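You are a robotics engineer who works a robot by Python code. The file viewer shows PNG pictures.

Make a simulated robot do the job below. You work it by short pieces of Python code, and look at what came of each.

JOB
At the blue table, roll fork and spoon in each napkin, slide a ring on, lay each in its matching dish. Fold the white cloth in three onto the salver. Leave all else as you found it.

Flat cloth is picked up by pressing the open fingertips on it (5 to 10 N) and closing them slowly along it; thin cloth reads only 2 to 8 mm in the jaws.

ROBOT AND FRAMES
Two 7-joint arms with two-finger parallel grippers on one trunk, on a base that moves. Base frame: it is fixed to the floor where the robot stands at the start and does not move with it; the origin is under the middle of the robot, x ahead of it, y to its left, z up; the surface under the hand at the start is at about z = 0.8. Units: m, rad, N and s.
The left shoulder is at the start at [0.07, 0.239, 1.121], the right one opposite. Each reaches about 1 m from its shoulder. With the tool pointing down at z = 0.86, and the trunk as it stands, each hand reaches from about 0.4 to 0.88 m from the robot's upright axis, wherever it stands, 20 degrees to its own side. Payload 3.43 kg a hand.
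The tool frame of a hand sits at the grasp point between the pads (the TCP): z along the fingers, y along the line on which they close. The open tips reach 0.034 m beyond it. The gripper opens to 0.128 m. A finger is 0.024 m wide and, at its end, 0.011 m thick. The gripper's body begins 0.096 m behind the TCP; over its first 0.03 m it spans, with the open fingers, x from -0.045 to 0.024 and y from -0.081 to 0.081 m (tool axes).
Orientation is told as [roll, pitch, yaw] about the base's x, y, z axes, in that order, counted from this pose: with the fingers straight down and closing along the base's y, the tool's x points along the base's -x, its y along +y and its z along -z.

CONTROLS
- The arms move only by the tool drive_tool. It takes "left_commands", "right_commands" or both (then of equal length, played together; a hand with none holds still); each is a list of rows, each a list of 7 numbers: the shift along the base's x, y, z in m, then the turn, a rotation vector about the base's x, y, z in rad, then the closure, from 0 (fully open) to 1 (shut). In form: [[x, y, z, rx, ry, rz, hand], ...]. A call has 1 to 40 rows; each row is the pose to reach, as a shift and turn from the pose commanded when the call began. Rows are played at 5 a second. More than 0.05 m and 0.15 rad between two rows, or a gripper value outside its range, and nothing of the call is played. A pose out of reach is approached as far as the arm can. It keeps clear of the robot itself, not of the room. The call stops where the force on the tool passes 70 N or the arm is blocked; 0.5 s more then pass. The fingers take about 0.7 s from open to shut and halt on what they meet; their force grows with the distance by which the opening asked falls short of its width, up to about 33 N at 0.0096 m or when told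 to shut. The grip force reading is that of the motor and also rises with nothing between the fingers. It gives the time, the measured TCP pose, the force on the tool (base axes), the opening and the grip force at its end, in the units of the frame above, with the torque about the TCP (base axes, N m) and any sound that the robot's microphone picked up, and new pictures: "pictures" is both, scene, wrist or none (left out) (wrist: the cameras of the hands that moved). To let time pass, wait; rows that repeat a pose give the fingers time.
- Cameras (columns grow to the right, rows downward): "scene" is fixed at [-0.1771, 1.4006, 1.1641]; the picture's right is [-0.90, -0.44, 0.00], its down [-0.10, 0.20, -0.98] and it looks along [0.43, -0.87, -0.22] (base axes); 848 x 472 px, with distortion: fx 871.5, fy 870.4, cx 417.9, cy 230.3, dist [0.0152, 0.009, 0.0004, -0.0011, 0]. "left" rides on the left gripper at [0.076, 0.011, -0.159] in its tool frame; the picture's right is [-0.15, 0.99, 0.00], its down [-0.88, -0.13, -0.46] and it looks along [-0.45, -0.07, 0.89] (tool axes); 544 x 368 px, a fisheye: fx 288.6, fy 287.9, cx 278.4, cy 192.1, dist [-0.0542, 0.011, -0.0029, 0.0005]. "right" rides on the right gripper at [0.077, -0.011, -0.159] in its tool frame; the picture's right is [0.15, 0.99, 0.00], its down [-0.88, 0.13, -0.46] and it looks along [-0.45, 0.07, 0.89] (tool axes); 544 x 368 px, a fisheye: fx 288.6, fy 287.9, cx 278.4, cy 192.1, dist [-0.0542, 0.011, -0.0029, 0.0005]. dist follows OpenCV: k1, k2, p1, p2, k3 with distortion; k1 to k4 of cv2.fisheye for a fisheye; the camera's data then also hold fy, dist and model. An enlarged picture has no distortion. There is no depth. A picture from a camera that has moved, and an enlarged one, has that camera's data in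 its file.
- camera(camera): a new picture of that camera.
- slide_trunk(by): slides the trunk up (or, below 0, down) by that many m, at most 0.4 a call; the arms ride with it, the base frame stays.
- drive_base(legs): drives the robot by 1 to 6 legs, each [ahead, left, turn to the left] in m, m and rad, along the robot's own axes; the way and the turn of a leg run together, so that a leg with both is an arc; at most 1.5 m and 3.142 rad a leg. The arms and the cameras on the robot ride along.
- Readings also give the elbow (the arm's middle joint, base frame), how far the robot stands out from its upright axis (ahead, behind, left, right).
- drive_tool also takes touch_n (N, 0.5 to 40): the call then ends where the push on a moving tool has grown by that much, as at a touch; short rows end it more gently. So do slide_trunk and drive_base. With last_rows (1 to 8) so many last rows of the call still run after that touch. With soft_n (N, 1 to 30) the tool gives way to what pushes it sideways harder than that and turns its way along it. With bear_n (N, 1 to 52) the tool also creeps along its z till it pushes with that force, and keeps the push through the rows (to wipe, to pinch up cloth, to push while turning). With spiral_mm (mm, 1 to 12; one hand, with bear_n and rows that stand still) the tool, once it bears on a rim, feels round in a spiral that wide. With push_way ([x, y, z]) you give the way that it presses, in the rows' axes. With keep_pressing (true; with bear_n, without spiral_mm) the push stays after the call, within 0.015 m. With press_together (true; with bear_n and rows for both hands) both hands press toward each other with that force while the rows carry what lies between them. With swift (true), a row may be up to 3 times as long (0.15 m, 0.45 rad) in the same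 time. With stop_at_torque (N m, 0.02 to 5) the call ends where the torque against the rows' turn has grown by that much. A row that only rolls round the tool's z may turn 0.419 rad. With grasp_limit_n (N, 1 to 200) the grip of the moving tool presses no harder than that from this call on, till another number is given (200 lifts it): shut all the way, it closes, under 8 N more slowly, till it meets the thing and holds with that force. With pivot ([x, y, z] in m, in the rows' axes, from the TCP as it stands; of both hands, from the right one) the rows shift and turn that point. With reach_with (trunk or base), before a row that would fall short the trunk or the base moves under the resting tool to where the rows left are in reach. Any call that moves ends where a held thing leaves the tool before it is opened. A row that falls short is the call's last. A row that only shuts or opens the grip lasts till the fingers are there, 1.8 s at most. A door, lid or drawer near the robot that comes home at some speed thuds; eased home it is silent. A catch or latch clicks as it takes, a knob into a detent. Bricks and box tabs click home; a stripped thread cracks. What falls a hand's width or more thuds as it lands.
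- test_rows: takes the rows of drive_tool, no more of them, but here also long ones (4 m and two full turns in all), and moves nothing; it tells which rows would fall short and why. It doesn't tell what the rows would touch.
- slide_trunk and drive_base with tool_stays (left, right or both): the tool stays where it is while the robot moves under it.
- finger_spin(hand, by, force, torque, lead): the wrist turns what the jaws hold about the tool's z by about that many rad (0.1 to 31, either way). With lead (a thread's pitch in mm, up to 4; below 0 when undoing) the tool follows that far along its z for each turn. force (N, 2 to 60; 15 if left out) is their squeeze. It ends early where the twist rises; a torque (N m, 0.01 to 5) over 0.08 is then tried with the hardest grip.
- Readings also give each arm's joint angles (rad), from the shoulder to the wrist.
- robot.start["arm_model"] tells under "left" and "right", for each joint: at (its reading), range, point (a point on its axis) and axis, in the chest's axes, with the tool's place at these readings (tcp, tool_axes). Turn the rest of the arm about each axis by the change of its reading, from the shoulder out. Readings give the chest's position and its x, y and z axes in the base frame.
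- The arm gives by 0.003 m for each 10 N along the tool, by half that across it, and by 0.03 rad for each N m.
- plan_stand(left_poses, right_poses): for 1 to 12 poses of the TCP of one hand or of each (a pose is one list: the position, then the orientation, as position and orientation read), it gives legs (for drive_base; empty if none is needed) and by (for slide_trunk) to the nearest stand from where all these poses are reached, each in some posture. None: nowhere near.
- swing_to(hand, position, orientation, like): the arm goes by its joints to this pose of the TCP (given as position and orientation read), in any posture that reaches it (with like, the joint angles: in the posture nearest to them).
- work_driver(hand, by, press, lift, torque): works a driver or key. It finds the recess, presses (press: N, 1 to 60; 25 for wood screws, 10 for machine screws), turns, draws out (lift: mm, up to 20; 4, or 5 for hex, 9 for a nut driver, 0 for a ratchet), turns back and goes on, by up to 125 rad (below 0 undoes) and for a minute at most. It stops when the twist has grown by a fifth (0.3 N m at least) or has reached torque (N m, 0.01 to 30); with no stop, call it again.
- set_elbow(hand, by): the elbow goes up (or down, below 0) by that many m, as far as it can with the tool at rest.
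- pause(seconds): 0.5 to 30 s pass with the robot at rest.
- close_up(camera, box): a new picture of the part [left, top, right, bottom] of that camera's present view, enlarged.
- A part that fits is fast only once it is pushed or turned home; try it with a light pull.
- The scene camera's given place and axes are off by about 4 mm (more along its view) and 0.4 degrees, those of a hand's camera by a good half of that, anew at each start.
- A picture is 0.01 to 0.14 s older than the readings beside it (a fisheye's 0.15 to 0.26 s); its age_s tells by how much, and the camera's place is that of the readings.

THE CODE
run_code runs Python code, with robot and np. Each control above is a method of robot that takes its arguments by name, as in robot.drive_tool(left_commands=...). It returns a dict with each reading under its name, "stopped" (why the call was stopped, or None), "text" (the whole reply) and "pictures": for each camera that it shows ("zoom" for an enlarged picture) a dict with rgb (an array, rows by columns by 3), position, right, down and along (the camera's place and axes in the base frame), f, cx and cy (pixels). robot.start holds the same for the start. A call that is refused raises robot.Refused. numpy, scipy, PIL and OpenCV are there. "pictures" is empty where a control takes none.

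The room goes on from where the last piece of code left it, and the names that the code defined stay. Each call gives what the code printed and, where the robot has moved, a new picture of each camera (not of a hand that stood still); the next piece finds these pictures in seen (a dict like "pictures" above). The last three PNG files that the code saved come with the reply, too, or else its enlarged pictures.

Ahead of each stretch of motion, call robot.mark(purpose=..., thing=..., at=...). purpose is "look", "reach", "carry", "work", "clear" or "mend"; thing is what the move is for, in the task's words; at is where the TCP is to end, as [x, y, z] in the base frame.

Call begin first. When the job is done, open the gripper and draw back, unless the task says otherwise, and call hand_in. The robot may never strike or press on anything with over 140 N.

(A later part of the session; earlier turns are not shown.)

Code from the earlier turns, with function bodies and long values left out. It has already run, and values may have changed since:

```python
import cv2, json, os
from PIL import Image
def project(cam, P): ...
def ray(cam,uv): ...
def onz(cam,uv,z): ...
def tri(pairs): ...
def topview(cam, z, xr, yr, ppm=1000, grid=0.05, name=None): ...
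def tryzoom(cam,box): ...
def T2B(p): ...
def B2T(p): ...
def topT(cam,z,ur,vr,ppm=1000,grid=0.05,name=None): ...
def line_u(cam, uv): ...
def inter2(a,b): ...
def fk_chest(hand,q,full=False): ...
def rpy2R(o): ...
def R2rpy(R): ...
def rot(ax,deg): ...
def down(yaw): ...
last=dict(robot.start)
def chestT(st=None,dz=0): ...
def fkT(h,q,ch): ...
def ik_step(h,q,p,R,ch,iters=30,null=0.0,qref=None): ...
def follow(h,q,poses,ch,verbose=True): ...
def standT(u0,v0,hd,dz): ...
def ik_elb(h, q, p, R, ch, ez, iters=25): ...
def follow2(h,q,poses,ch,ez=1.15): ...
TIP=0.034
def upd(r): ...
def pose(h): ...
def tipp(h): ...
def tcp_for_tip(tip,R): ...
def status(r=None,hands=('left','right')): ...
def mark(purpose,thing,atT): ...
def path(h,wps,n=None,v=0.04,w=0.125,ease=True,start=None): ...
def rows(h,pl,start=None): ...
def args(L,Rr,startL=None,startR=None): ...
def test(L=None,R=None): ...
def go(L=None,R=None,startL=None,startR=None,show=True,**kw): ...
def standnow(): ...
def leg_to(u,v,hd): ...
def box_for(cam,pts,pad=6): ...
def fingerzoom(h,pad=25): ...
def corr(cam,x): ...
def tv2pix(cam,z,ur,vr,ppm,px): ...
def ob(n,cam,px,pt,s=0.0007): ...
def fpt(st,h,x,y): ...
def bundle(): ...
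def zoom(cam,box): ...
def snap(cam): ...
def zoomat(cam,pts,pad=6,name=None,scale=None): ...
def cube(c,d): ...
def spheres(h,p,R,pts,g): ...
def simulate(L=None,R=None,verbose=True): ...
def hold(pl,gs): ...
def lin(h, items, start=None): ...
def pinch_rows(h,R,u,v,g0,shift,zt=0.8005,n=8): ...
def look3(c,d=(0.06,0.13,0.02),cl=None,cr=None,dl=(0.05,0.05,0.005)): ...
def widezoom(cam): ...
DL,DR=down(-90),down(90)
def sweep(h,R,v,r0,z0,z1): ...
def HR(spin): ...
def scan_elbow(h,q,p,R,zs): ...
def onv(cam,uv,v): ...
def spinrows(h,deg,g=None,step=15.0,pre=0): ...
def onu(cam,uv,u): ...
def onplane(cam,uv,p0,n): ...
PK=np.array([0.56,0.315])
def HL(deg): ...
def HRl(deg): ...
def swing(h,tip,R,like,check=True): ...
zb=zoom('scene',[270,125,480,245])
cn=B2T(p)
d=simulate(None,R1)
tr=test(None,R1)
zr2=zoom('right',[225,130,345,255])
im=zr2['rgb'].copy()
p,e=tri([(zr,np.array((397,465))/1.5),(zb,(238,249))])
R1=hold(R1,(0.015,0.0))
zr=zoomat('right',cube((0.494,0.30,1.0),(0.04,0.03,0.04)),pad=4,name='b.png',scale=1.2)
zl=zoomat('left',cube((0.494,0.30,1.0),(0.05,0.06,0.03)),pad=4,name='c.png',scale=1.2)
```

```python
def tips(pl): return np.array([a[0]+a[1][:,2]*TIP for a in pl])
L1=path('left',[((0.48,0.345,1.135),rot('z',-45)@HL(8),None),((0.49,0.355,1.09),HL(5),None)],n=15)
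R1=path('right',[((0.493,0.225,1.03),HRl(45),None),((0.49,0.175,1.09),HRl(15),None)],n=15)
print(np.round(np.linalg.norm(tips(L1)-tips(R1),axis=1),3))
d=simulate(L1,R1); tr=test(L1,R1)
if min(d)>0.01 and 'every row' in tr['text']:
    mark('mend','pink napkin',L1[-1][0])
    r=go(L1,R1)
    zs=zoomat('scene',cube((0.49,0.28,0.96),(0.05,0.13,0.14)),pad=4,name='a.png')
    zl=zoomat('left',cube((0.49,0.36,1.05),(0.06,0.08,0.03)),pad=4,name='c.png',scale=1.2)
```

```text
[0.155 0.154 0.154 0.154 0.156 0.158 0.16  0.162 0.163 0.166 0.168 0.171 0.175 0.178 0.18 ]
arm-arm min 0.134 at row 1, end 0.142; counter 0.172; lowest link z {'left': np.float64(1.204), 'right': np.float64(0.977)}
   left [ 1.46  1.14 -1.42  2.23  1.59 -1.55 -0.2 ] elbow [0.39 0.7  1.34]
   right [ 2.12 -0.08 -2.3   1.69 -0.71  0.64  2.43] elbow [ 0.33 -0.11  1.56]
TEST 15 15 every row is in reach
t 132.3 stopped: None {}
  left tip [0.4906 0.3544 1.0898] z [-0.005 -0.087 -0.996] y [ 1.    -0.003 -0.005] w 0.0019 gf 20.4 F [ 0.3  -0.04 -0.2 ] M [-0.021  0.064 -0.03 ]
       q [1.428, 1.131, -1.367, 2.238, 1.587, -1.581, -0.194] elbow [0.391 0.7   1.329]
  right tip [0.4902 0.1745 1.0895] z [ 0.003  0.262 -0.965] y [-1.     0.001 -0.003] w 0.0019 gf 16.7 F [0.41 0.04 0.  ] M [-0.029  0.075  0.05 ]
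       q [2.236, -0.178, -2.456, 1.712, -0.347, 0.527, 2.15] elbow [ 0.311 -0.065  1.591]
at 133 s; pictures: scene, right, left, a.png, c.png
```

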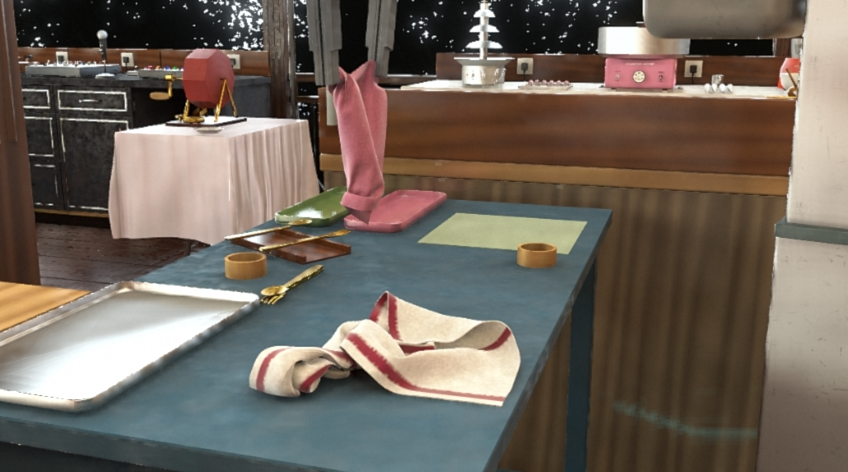

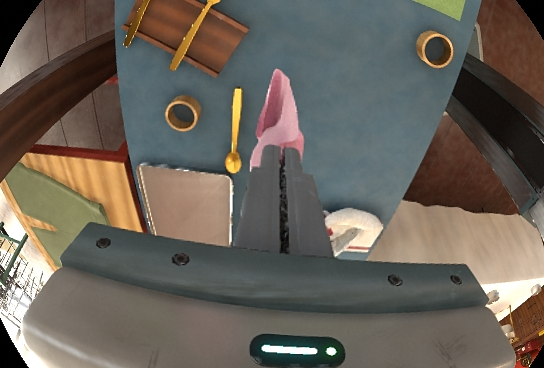

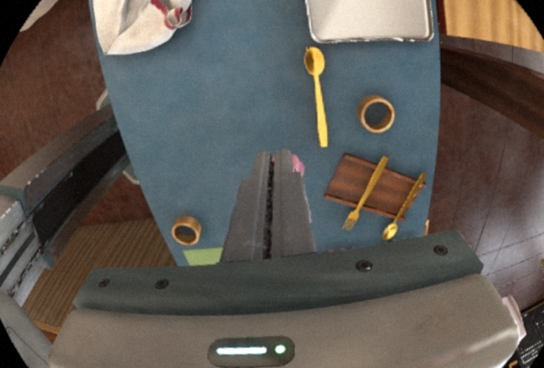

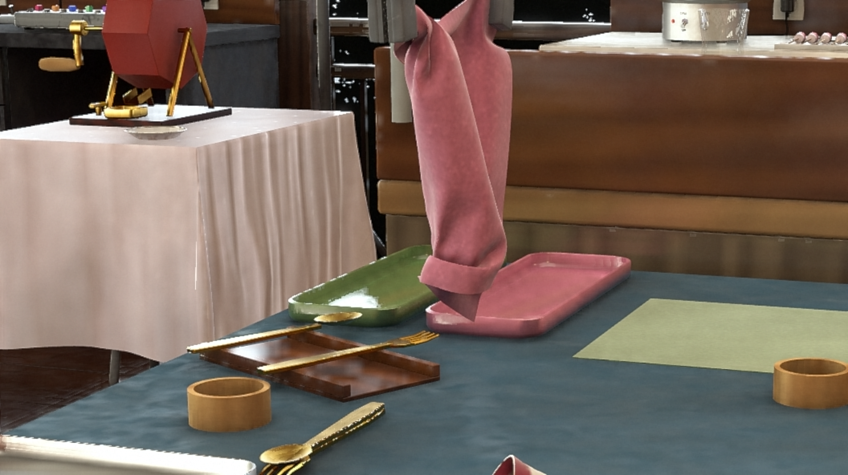

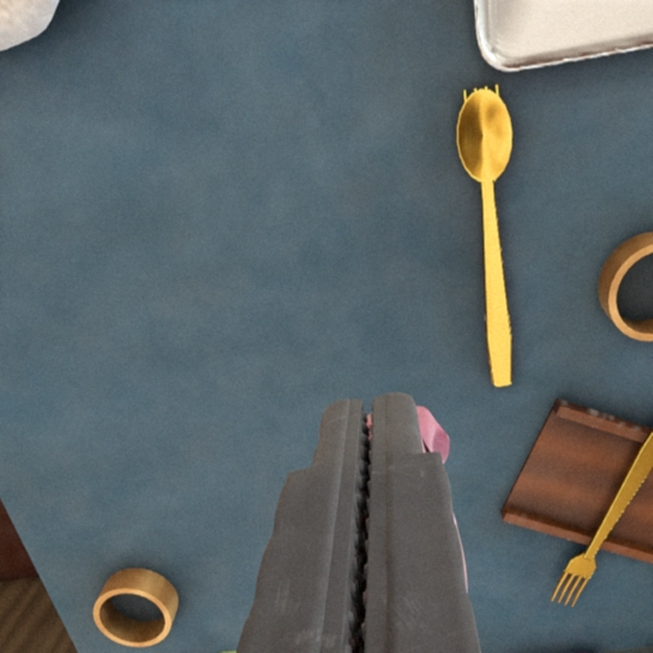

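```python
def both(wl,wr,**kw):
    a=path('left',wl,**kw); b=path('right',wr,**kw); n=max(len(a),len(b)); kw=dict(kw); kw['n']=n
    return path('left',wl,**kw),path('right',wr,**kw)
prof=[(0.52,1.055),(0.48,1.01),(0.38,0.915),(0.29,0.835),(0.248,0.812)]
L1,R1=both([((u,0.352,z),DL,None) for u,z in prof],[((u,0.158,z),HRl(15),None) for u,z in prof],v=0.028)
d=simulate(L1,R1); tr=test(L1,R1)
if min(d)>0.01 and 'every row' in tr['text']:
    mark('mend','pink napkin',L1[-1][0])
    r=go(L1,R1)
    zs=zoomat('scene',cube((0.38,0.28,0.81),(0.14,0.14,0.02)),pad=4,name='a.png')
    zl=zoom('left',[200,10,540,300]); zr=zoom('right',[10,10,340,300])
    Image.fromarray(zl['rgb']).save('b.png');Image.fromarray(zr['rgb']).save('c.png')
```

```text
arm-arm min 0.125 at row 9, end 0.143; counter 0.223; lowest link z {'left': np.float64(0.926), 'right': np.float64(0.924)}
   left [ 0.72  0.96 -1.77  2.49  0.55 -1.47  0.35] elbow [0.35 0.67 1.14]
   right [ 1.4   0.04 -2.35  2.14  0.76 -0.83  0.59] elbow [ 0.36 -0.17  1.26]
TEST 17 17 every row is in reach
t 139.6 stopped: None {}
  left tip [0.2471 0.3522 0.8124] z [ 0.005  0.003 -1.   ] y [ 1.    -0.001  0.005] w 0.0019 gf 20.0 F [ 0.2  -0.03  0.1 ] M [-0.027  0.024 -0.01 ]
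       q [0.731, 0.953, -1.794, 2.499, 0.541, -1.478, 0.37] elbow [0.347 0.667 1.144]
  right tip [0.2474 0.1584 0.8129] z [-0.     0.261 -0.965] y [-1.    -0.001  0.   ] w 0.0019 gf 16.2 F [ 0.85 -0.43  0.4 ] M [0.071 0.141 0.08 ]
       q [0.574, 0.326, -1.422, 2.147, -2.436, 1.595, 2.904] elbow [ 0.145 -0.228  1.006]
at 140 s; pictures: scene, right, left, a.png, b.png, c.png
```

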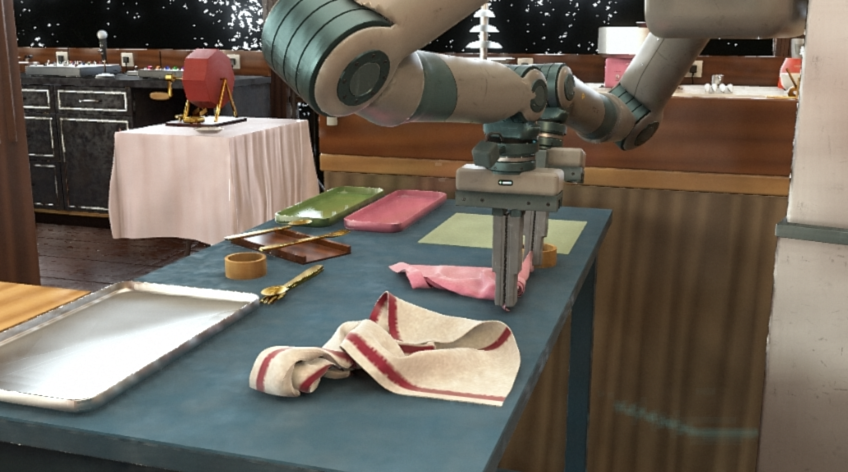

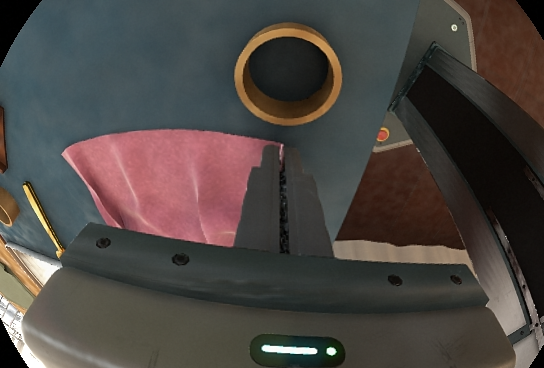

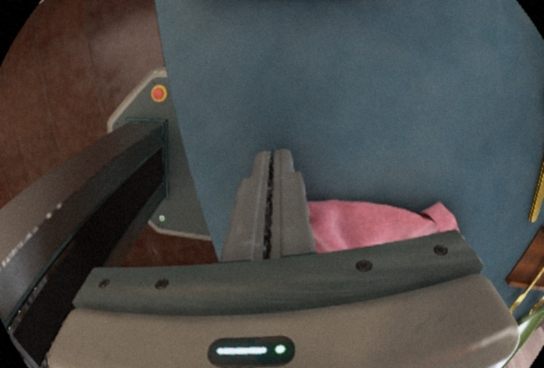

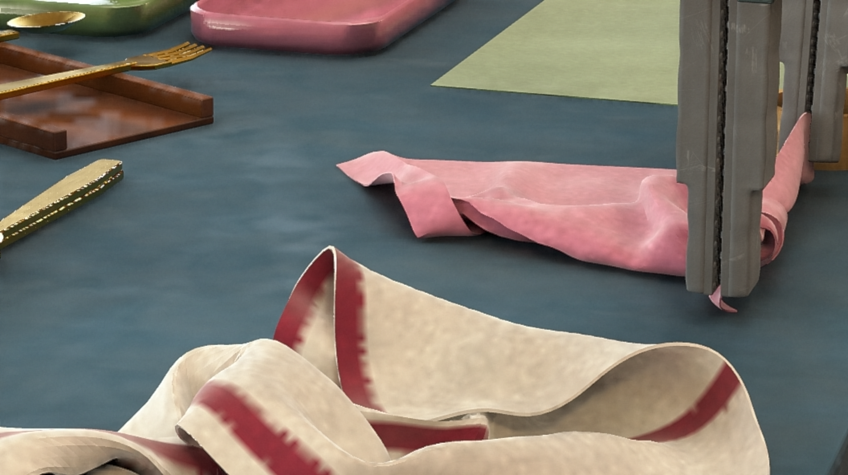

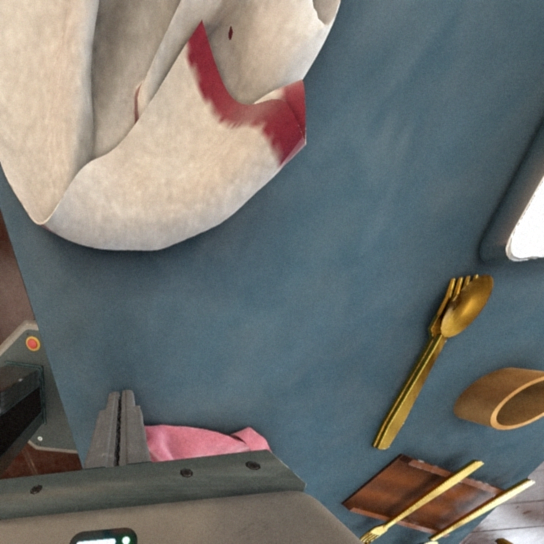

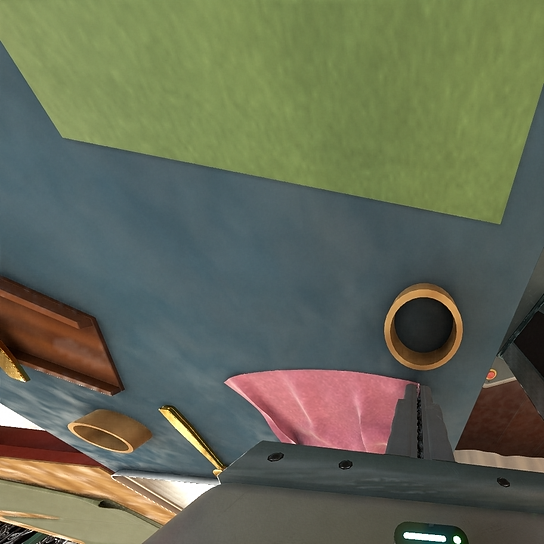

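```python
t=tipp('left')
L1=path('left',[((t[0],t[1],0.811),None,0.022,2),((t[0]+0.003,t[1]+0.012,0.835),None,0.03,1.5),((0.275,0.345,0.875),DL,0.03)])
tr=test(L1)
if 'every row' in tr['text']:
    mark('mend','pink napkin',L1[-1][0])
    r=go(L1)
    zs=zoomat('scene',cube((0.28,0.32,0.81),(0.06,0.06,0.015)),pad=4,name='a.png')
    zl=zoomat('left',cube((0.28,0.33,0.805),(0.07,0.07,0.005)),pad=4,name='b.png',scale=1.5)
    zl2=zoomat('left',cube((0.38,0.30,0.805),(0.15,0.1,0.005)),pad=4,name='c.png',scale=1.5)
```

```text
TEST 7 0 left hand would fall short: row 5, 6, 7 (row 5: joint 4 at its end (1 is at the shoulder); short by 0.022 m and 0.0 rad; the last pose is in reach with the trunk moved by 0.05 m; with reach_with the robot looks for a place from which the rows are in reach)
at 140 s; pictures: scene
```

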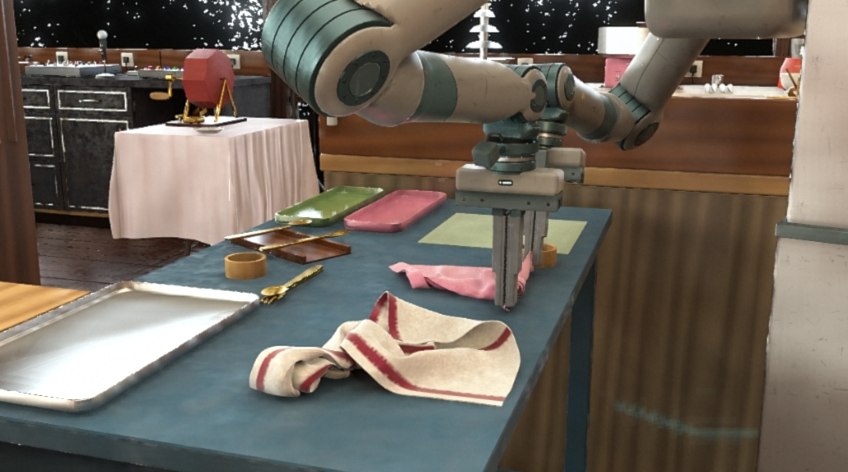

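```python
mark('mend','pink napkin',pose('left')[0])
r=upd(robot.drive_base(legs=[leg_to(-0.175,0.24,-5)],tool_stays='both')); status(r); print(standnow(), last['chest position'], last['trunk travel left (down, up)'])
```

```text
t 143.2 stopped: None {}
  left tip [0.2497 0.3508 0.8129] z [ 0.002  0.003 -1.   ] y [ 1.    -0.003  0.002] w 0.0019 gf 19.7 F [-0.34  0.45 -0.4 ] M [-0.109 -0.055 -0.02 ]
       q [0.977, 0.653, -1.676, 2.117, 0.916, -1.442, 0.051] elbow [0.237 0.682 1.149]
  right tip [0.2492 0.1572 0.8123] z [-0.004  0.261 -0.965] y [-1.    -0.007  0.002] w 0.0019 gf 16.6 F [0.52 0.13 0.7 ] M [-0.076  0.102  0.08 ]
       q [0.651, 0.541, -1.23, 2.016, -2.25, 1.452, 2.758] elbow [ 0.1   -0.218  1.055]
(np.float64(-0.1730058929519426), np.float64(0.2422432888727797), np.float64(-5.357155384473197)) [-0.1989, 0.2156, 1.3527] [-0.833, 0.107]
at 143 s; pictures: scene
```

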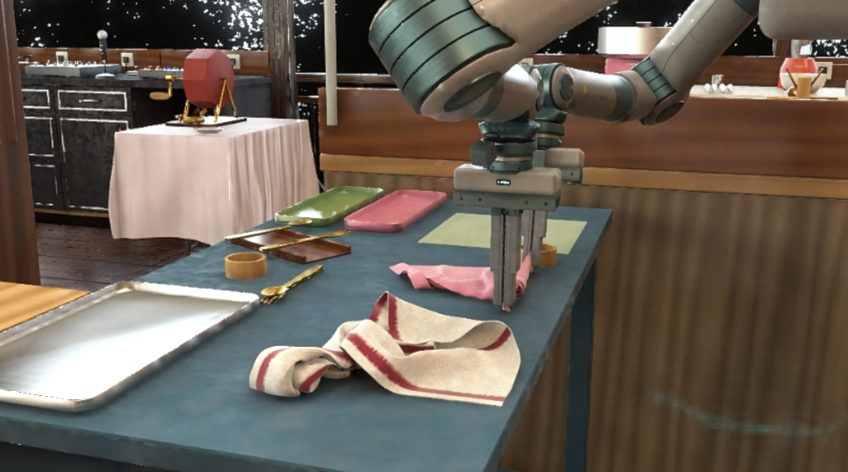

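```python
t=tipp('left')
L1=path('left',[((t[0],t[1],0.811),None,0.022,2),((t[0]+0.003,t[1]+0.010,0.835),None,0.03,1.5),((0.27,0.33,0.875),DL,0.03)])
tr=test(L1)
if 'every row' in tr['text']:
    mark('mend','pink napkin',L1[-1][0])
    r=go(L1)
    zs=zoomat('scene',cube((0.28,0.32,0.81),(0.06,0.06,0.015)),pad=4,name='a.png')
    zl=zoomat('left',cube((0.28,0.33,0.805),(0.07,0.07,0.005)),pad=4,name='b.png',scale=1.5)
    zl2=zoomat('left',cube((0.38,0.30,0.805),(0.15,0.1,0.005)),pad=4,name='c.png',scale=1.5)
```

```text
TEST 7 0 every row is in reach
t 146.4 stopped: None {}
  left tip [0.2708 0.3317 0.8742] z [-0.002  0.002 -1.   ] y [ 1.    -0.003 -0.002] w 0.0311 gf 0.2 F [-0.15  1.03 -0.5 ] M [-0.166 -0.026  0.   ]
       q [1.073, 0.621, -1.606, 2.154, 1.054, -1.527, 0.066] elbow [0.262 0.668 1.177]
at 146 s; pictures: scene, left, a.png, b.png, c.png
```

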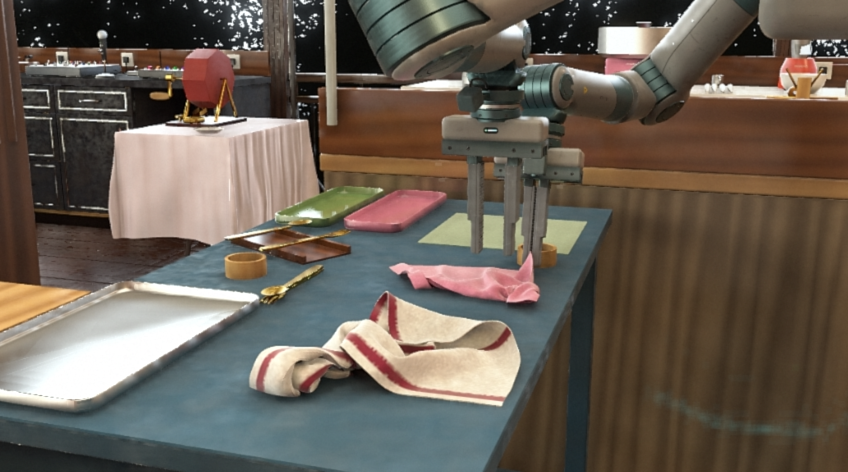

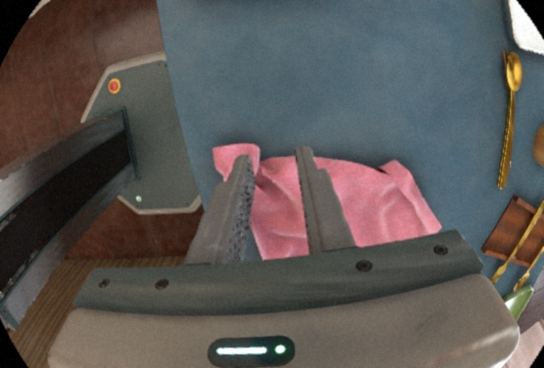

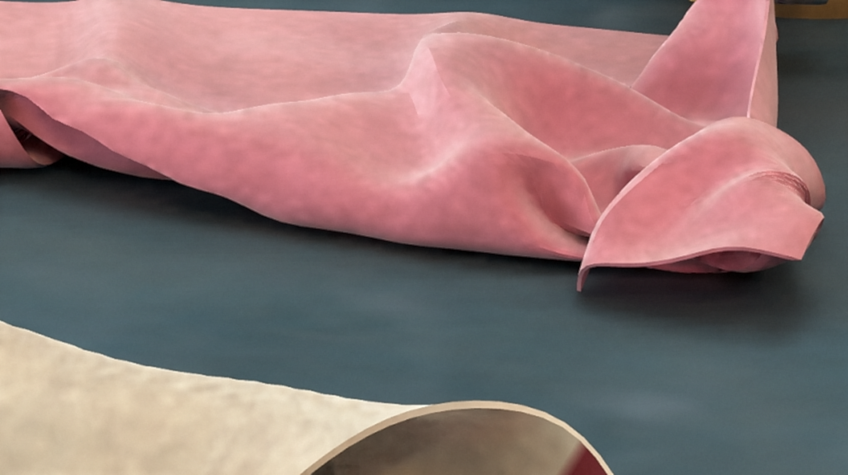

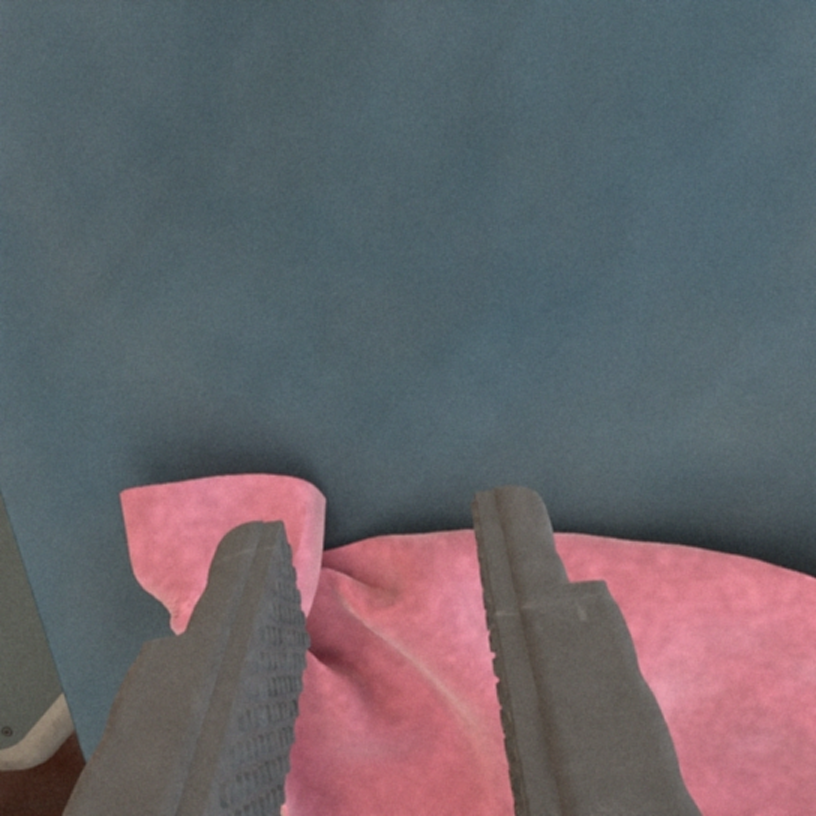

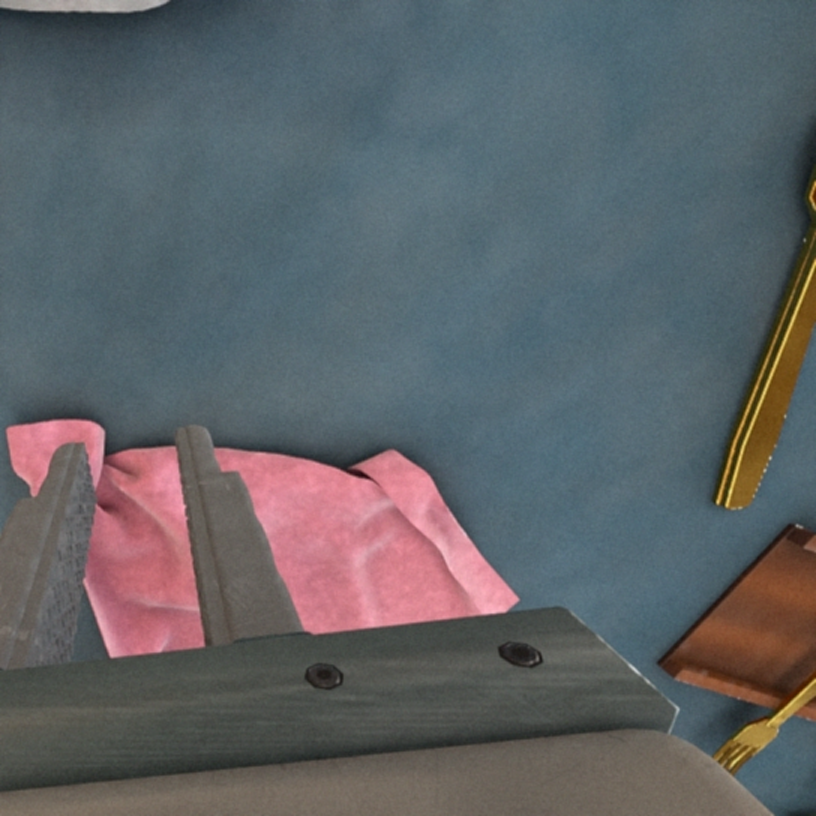

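```python
for n,a,b in (('crease',(122,493),(802,258)),('bend',(318,487),(590,266)),('tip',(325,500),(580,291)),('kink',(178,632),(823,215))):
    p,e=tri([(zl,np.array(a)/1.5),(zs,b)]); print(n,B2T(p),np.round(e,4))
print(B2T(onz(zl,np.array([(330,550),(450,530),(810,578)])/1.5,0.805)))
```

```text
crease [0.2113 0.3353 0.8159] [0.0006 0.0006]
bend [0.252  0.3276 0.8079] [0.0016 0.0016]
tip [0.2535 0.3228 0.8017] [0.0004 0.0004]
kink [0.2142 0.2994 0.8128] [0.0012 0.0012]
[[0.2532 0.3118 0.805 ]
 [0.2814 0.3125 0.805 ]
 [0.3635 0.2882 0.805 ]]
at 146 s; pictures: none, as the robot has not moved
```

```python
u_,v_=0.244,0.3275
L1=path('left',[((u_,v_,0.83),DL,0.032),((u_,v_,0.806),DL,0.032)],n=6)
mark('mend','pink napkin',(u_,v_,0.801+TIP))
r=go(L1,show=False)
L1=pinch_rows('left',DL,u_,v_,0.032,(0,0),n=6)
r=go(L1,bear_n=6,grasp_limit_n=15)
zs=zoomat('scene',cube((0.26,0.32,0.81),(0.05,0.05,0.015)),pad=4,name='a.png')
zl=zoomat('left',cube((0.245,0.33,0.805),(0.05,0.05,0.005)),pad=4,name='b.png',scale=1.2)
```

```text
t 152.5 stopped: None {}
  left tip [0.2436 0.3278 0.8021] z [ 0.    -0.005 -1.   ] y [1.    0.004 0.   ] w 0.0019 gf 16.8 F [-0.21 -0.07  7.4 ] M [-0.106  0.036 -0.01 ]
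       q [0.946, 0.6, -1.667, 2.087, 0.892, -1.449, 0.077] elbow [0.239 0.662 1.133]
at 153 s; pictures: scene, left, a.png, b.png
```

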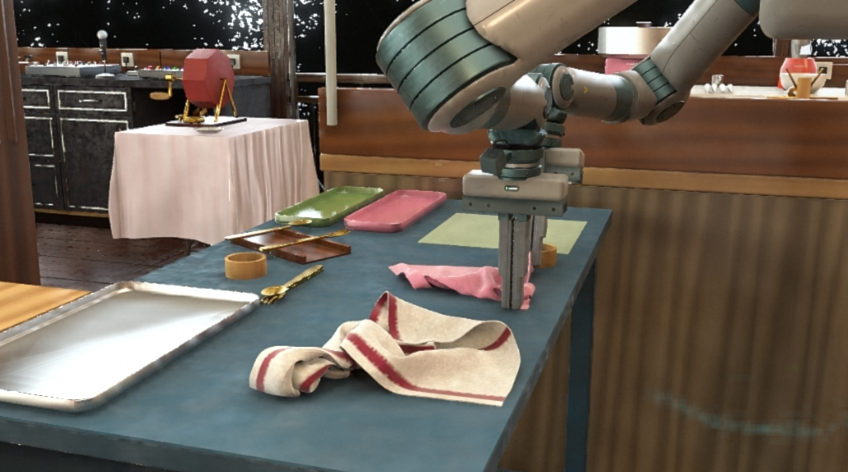

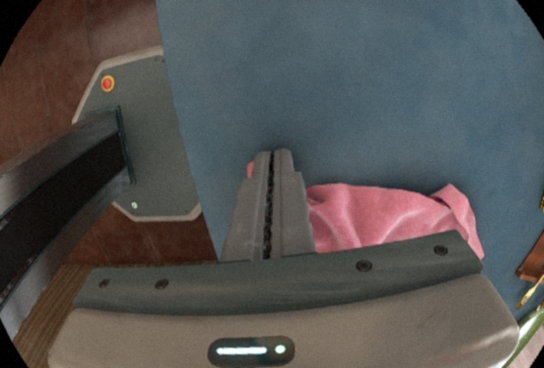

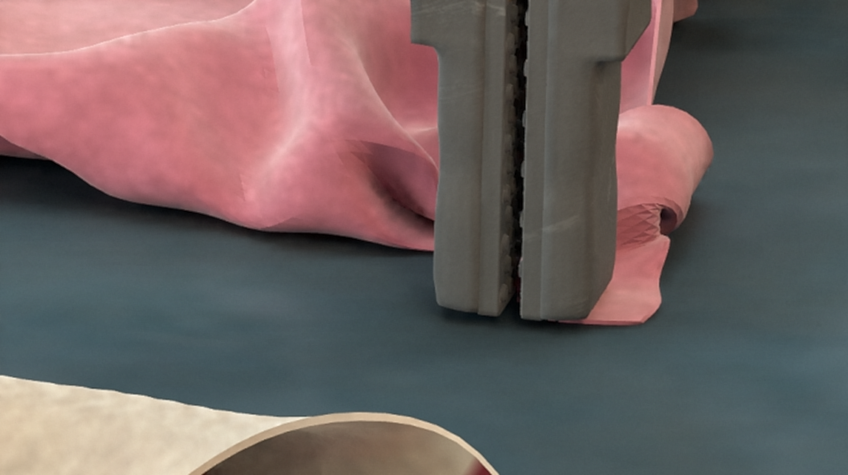

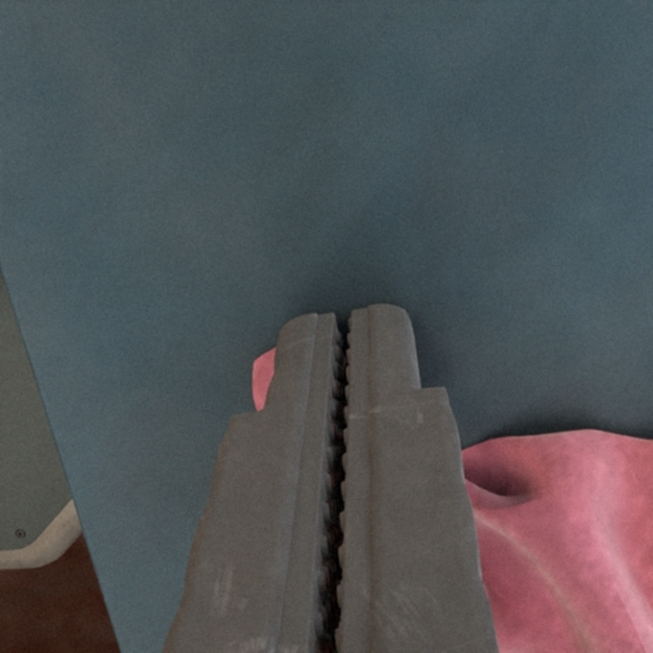

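```python
L1,R1=both([((0.25,0.335,0.83),DL,None),((0.33,0.365,0.94),DL,None),((0.47,0.385,1.09),DL,None)],[((0.252,0.158,0.835),HRl(15),None),((0.33,0.158,0.94),HRl(18),None),((0.47,0.158,1.09),HRl(20),None)],v=0.035)
d=simulate(L1,R1); tr=test(L1,R1)
if min(d)>0.01 and 'every row' in tr['text']:
    mark('mend','pink napkin',L1[-1][0])
    r=go(L1,R1)
    zs=zoomat('scene',cube((0.47,0.27,0.96),(0.05,0.13,0.14)),pad=4,name='a.png')
    zs2=zoomat('scene',cube((0.47,0.27,1.07),(0.03,0.13,0.04)),pad=4,name='b.png')
```

```text
arm-arm min 0.123 at row 0, end 0.189; counter 0.090; lowest link z {'left': np.float64(0.929), 'right': np.float64(0.936)}
   left [ 1.55  0.66 -1.53  1.71  1.56 -1.6  -0.43] elbow [0.3  0.68 1.35]
   right [ 1.22  0.37 -1.02  1.55 -1.73  1.68  2.55] elbow [ 0.26 -0.17  1.23]
TEST 13 13 every row is in reach
t 155.8 stopped: None {}
  left tip [0.4711 0.3846 1.0887] z [ 0.005 -0.002 -1.   ] y [1.    0.001 0.005] w 0.0019 gf 17.3 F [-0.37 -3.18  0.2 ] M [-0.122 -0.073 -0.01 ]
       q [1.461, 0.654, -1.379, 1.731, 1.496, -1.702, -0.415] elbow [0.298 0.677 1.319]
  right tip [0.4709 0.1602 1.0904] z [-0.002  0.344 -0.939] y [-1.    -0.001  0.002] w 0.0019 gf 16.6 F [-0.19  2.86 -0.3 ] M [ 0.014 -0.042  0.02 ]
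       q [1.19, 0.36, -0.963, 1.571, -1.756, 1.717, 2.552] elbow [ 0.253 -0.162  1.217]
at 158 s; pictures: scene, right, left, a.png, b.png
```

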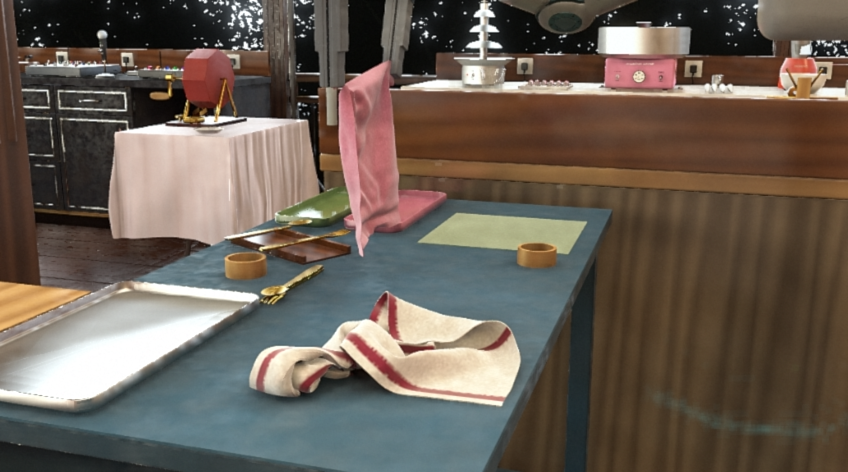

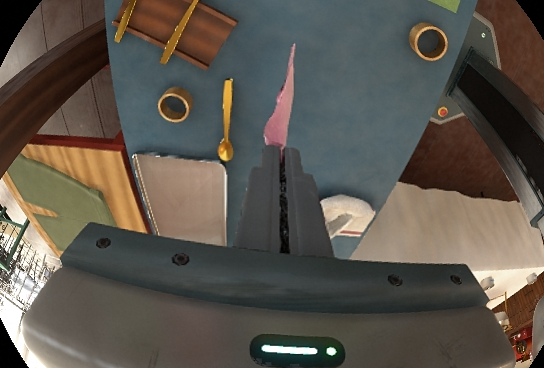

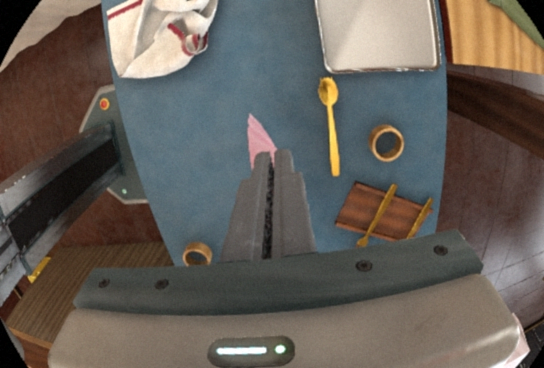

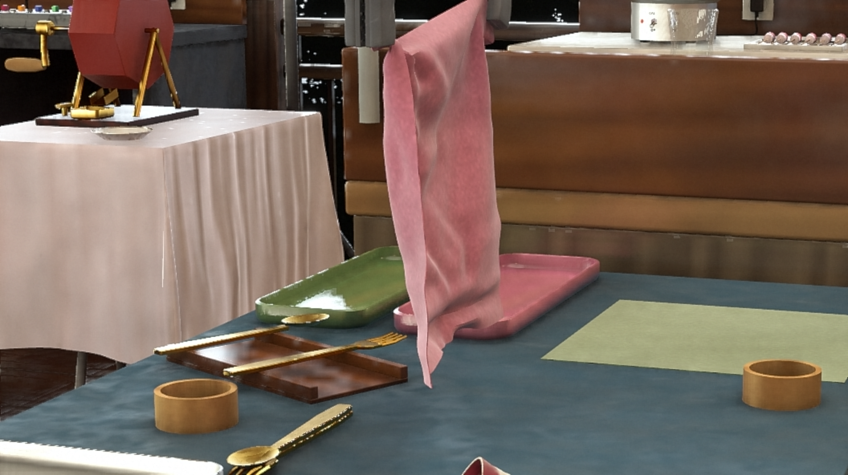

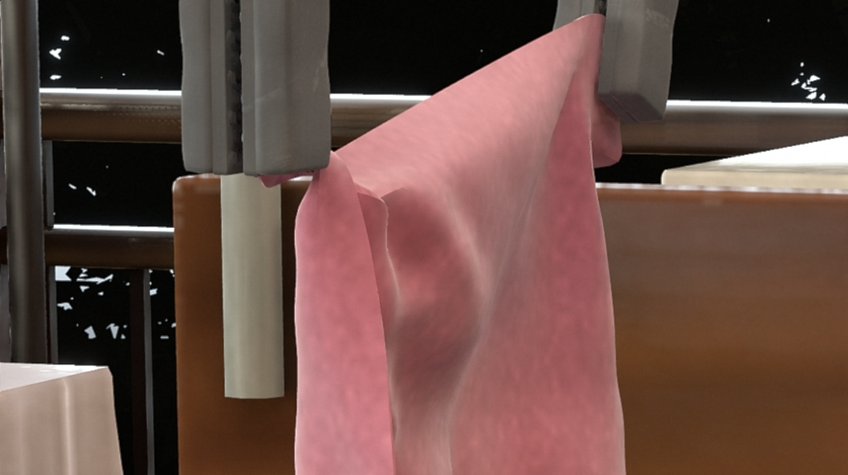

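```python
prof=[(0.36,1.09),(0.255,1.075),(0.25,1.04),(0.30,0.985),(0.40,0.89),(0.47,0.83),(0.50,0.808)]
L1,R1=both([((u,0.388,z),DL,None) for u,z in prof],[((u,0.1655,z+0.001),HRl(20),None) for u,z in prof],v=0.026)
d=simulate(L1,R1); tr=test(L1,R1)
if min(d)>0.01 and 'every row' in tr['text']:
    mark('mend','pink napkin',L1[-1][0])
    r=go(L1,R1)
    zs=zoomat('scene',cube((0.38,0.28,0.81),(0.14,0.14,0.02)),pad=4,name='a.png')
    zl=zoom('left',[10,10,340,300]); zr=zoom('right',[200,10,540,300])
    Image.fromarray(zl['rgb']).save('b.png');Image.fromarray(zr['rgb']).save('c.png')
```

```text
arm-arm min 0.184 at row 9, end 0.184; counter 0.118; lowest link z {'left': np.float64(0.922), 'right': np.float64(0.917)}
   left [ 1.15  0.53 -1.6   1.33  1.26 -1.25 -0.62] elbow [0.29 0.63 1.19]
   right [ 0.88  0.22 -1.02  1.1  -2.03  1.35  2.14] elbow [ 0.21 -0.1   1.09]
TEST 25 25 every row is in reach
t 163.8 stopped: None {}
  left tip [0.4991 0.3881 0.8075] z [-0.     0.002 -1.   ] y [1.    0.003 0.   ] w 0.0019 gf 17.3 F [-0.36 -1.77  0.5 ] M [-0.242 -0.066  0.   ]
       q [1.112, 0.531, -1.534, 1.353, 1.215, -1.297, -0.614] elbow [0.283 0.632 1.183]
  right tip [0.4989 0.1641 0.808 ] z [ 0.002  0.346 -0.938] y [-1.    -0.    -0.002] w 0.0019 gf 16.6 F [0.55 2.35 0.5 ] M [-0.042  0.127  0.1  ]
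       q [0.866, 0.23, -1.004, 1.129, -2.046, 1.354, 2.147] elbow [ 0.204 -0.103  1.092]
at 164 s; pictures: scene, right, left, a.png, b.png, c.png
```

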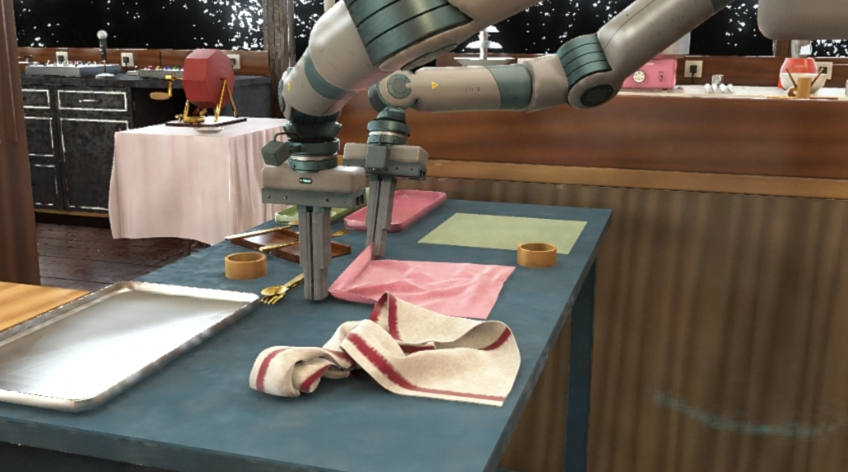

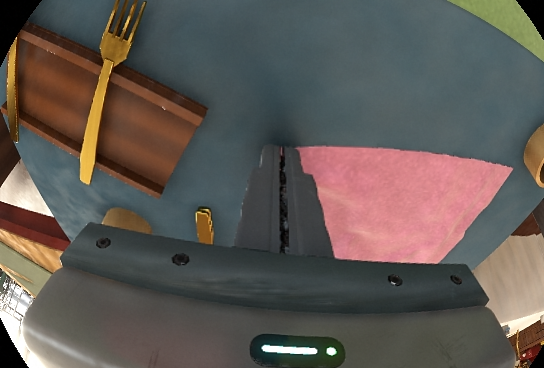

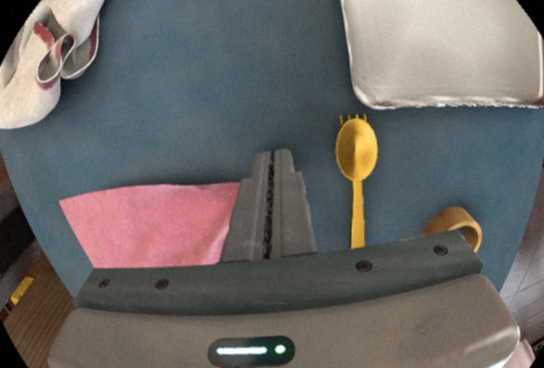

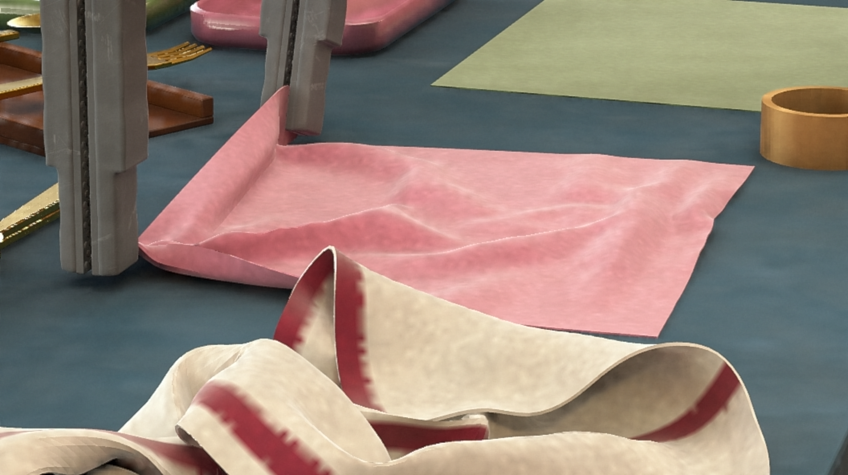

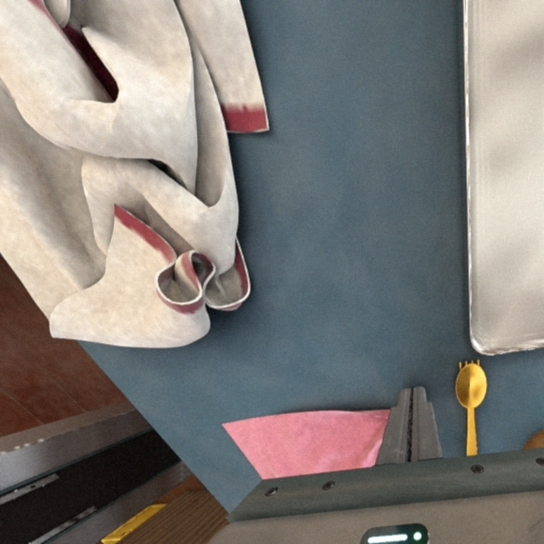

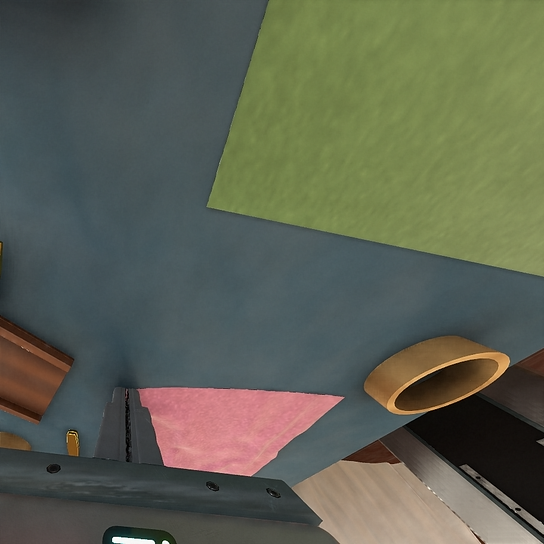

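```python
t=tipp('left')
L1=path('left',[((t[0],t[1]-0.002,0.806),None,0.016,2),((t[0]+0.002,t[1]+0.008,0.83),None,0.028,1.5),((0.53,0.35,0.87),DL,0.03),((PK[0],PK[1],0.86),DL,0.03)])
d=simulate(L1,None)
mark('mend','fork and spoon',(PK[0],PK[1],0.802+TIP))
r=go(L1)
zl=zoom('left',[10,10,340,300]); zr=zoom('right',[200,10,540,300])
a=topT(zl,0.802,(0.24,0.60),(0.25,0.45),2000,grid=0.02)
b=topT(zr,0.802,(0.24,0.60),(0.10,0.30),2000,grid=0.02)
Image.fromarray(np.hstack([a,b])).save('b.png')
zs=zoomat('scene',cube((0.44,0.30,0.81),(0.08,0.12,0.02)),pad=4,name='a.png')
```

```text
arm-arm min 0.122 at row 7, end 0.122; counter 0.205; lowest link z {'left': np.float64(0.92), 'right': np.float64(0.916)}
   left [ 1.21  0.32 -1.51  1.07  1.29 -1.36 -0.71] elbow [0.32 0.54 1.21]
   right [ 0.88  0.23 -1.03  1.11 -2.03  1.34  2.14] elbow [ 0.21 -0.1   1.09]
t 170.8 stopped: None {}
  left tip [0.56   0.3153 0.8592] z [-0.004  0.    -1.   ] y [ 1.    -0.006 -0.004] w 0.0292 gf 0.1 F [-0.07  0.21  0.6 ] M [-0.033 -0.015  0.   ]
       q [1.211, 0.326, -1.504, 1.089, 1.288, -1.37, -0.707] elbow [0.319 0.545 1.209]
at 171 s; pictures: scene, left, b.png, a.png
```

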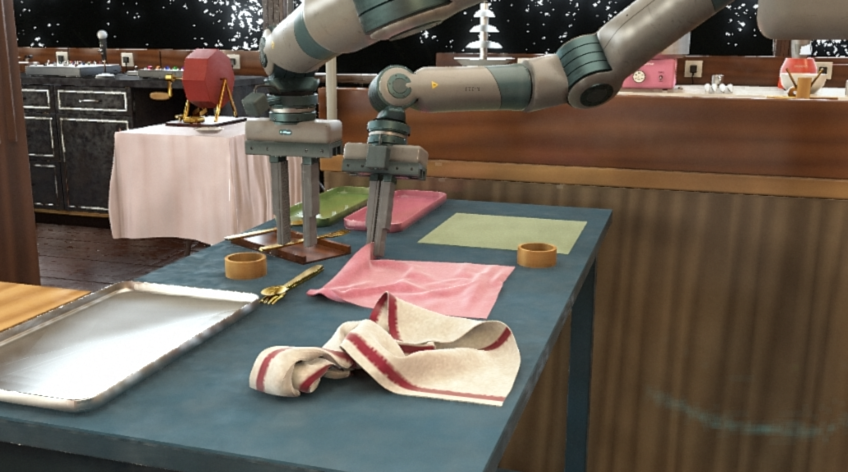

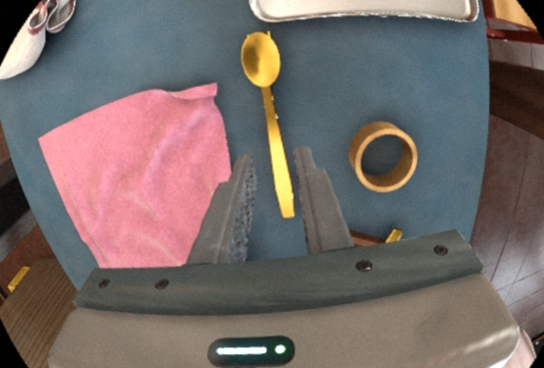

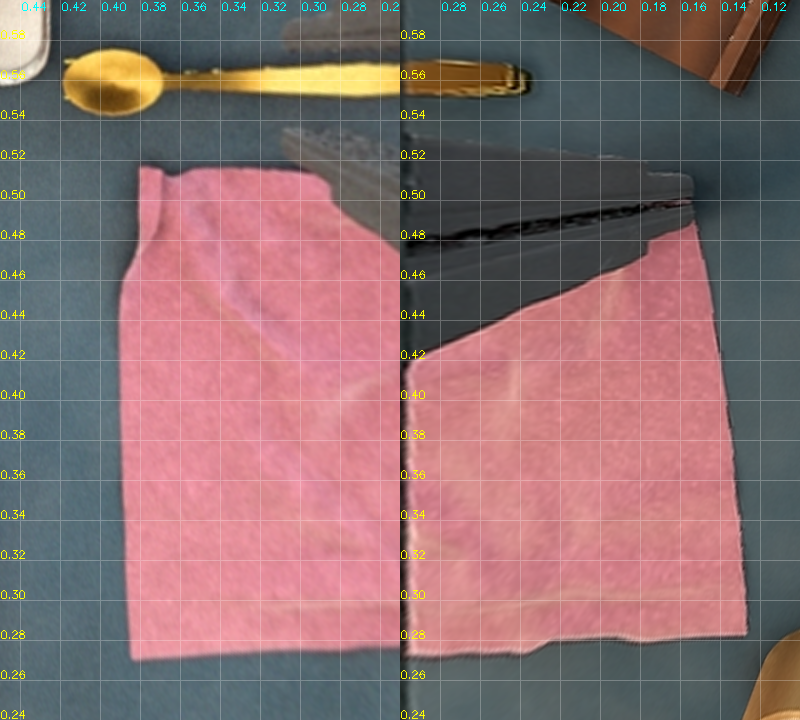

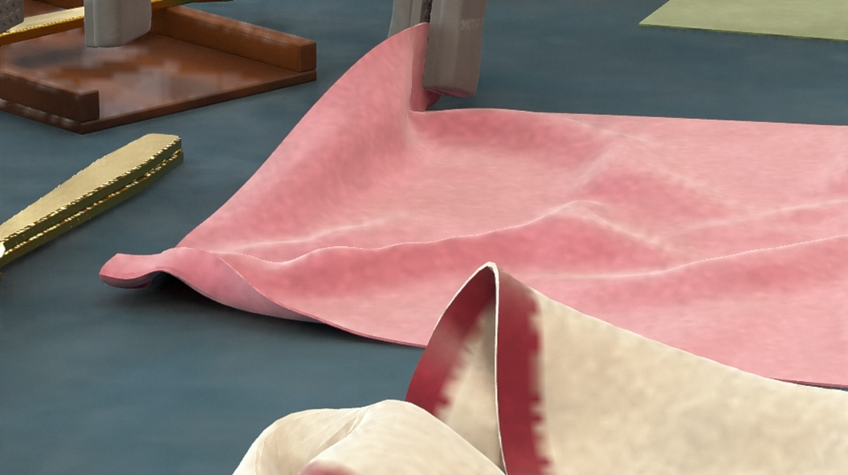

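```python
PHI=2.6; C0=np.array([0.459,0.253])
def loc(s,a,z):   # s: across the roll (+ = away), a: along it (+ = left), from C0
    q=rot('z',PHI)@np.array([s,a,0]); return (C0[0]+q[0],C0[1]+q[1],z)
RZ=rot('z',PHI)
L1=path('left',[((PK[0],PK[1],0.82),DL,0.03),((PK[0],PK[1],0.8018),DL,0.03,2)],n=6)
L1=hold(L1,(0.02,0.0))
mark('mend','fork and spoon',(PK[0],PK[1],0.802+TIP))
r=go(L1,grasp_limit_n=22)
if 0.010<last['left_gripper_width']<0.0145:
    L1=path('left',[((PK[0]-0.003,PK[1]-0.002,0.825),None,None,1.5),((0.51,0.29,0.848),None,None,2),(loc(0.002,0.002,0.825),RZ@DL,None,2),(loc(0,0,0.8035),RZ@DL,None,2.5)])
    d=simulate(L1,None)
    mark('carry','fork and spoon',loc(0,0,0.803+TIP))
    if min(d)>0.005: r=go(L1)
zs=zoomat('scene',cube((0.46,0.27,0.81),(0.06,0.12,0.02)),pad=4,name='a.png')
zl=zoomat('left',cube((0.47,0.32,0.805),(0.06,0.08,0.005)),pad=4,name='b.png',scale=1.3)
```

```text
t 174.3 stopped: None {}
  left tip [0.5601 0.3156 0.8016] z [-0.     0.003 -1.   ] y [1.    0.002 0.   ] w 0.0126 gf 19.3 F [0.17 0.48 0.  ] M [-0.096  0.034  0.   ]
       q [1.138, 0.276, -1.506, 0.962, 1.248, -1.29, -0.761] elbow [0.31  0.526 1.178]
arm-arm min 0.051 at row 9, end 0.051; counter 0.204; lowest link z {'left': np.float64(0.917), 'right': np.float64(0.916)}
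   left [ 1.09  0.31 -1.55  1.34  1.15 -1.34 -0.36] elbow [0.3  0.54 1.16]
   right [ 0.88  0.23 -1.03  1.11 -2.02  1.34  2.14] elbow [ 0.21 -0.1   1.09]
t 176.6 stopped: None {}
  left tip [0.4584 0.2528 0.8044] z [-0.     0.002 -1.   ] y [ 0.999  0.048 -0.   ] w 0.0126 gf 19.6 F [ 0.23  0.17 -0.5 ] M [-0.037  0.026  0.01 ]
       q [1.105, 0.314, -1.569, 1.358, 1.157, -1.344, -0.342] elbow [0.302 0.542 1.166]
at 177 s; pictures: scene, left, a.png, b.png
```

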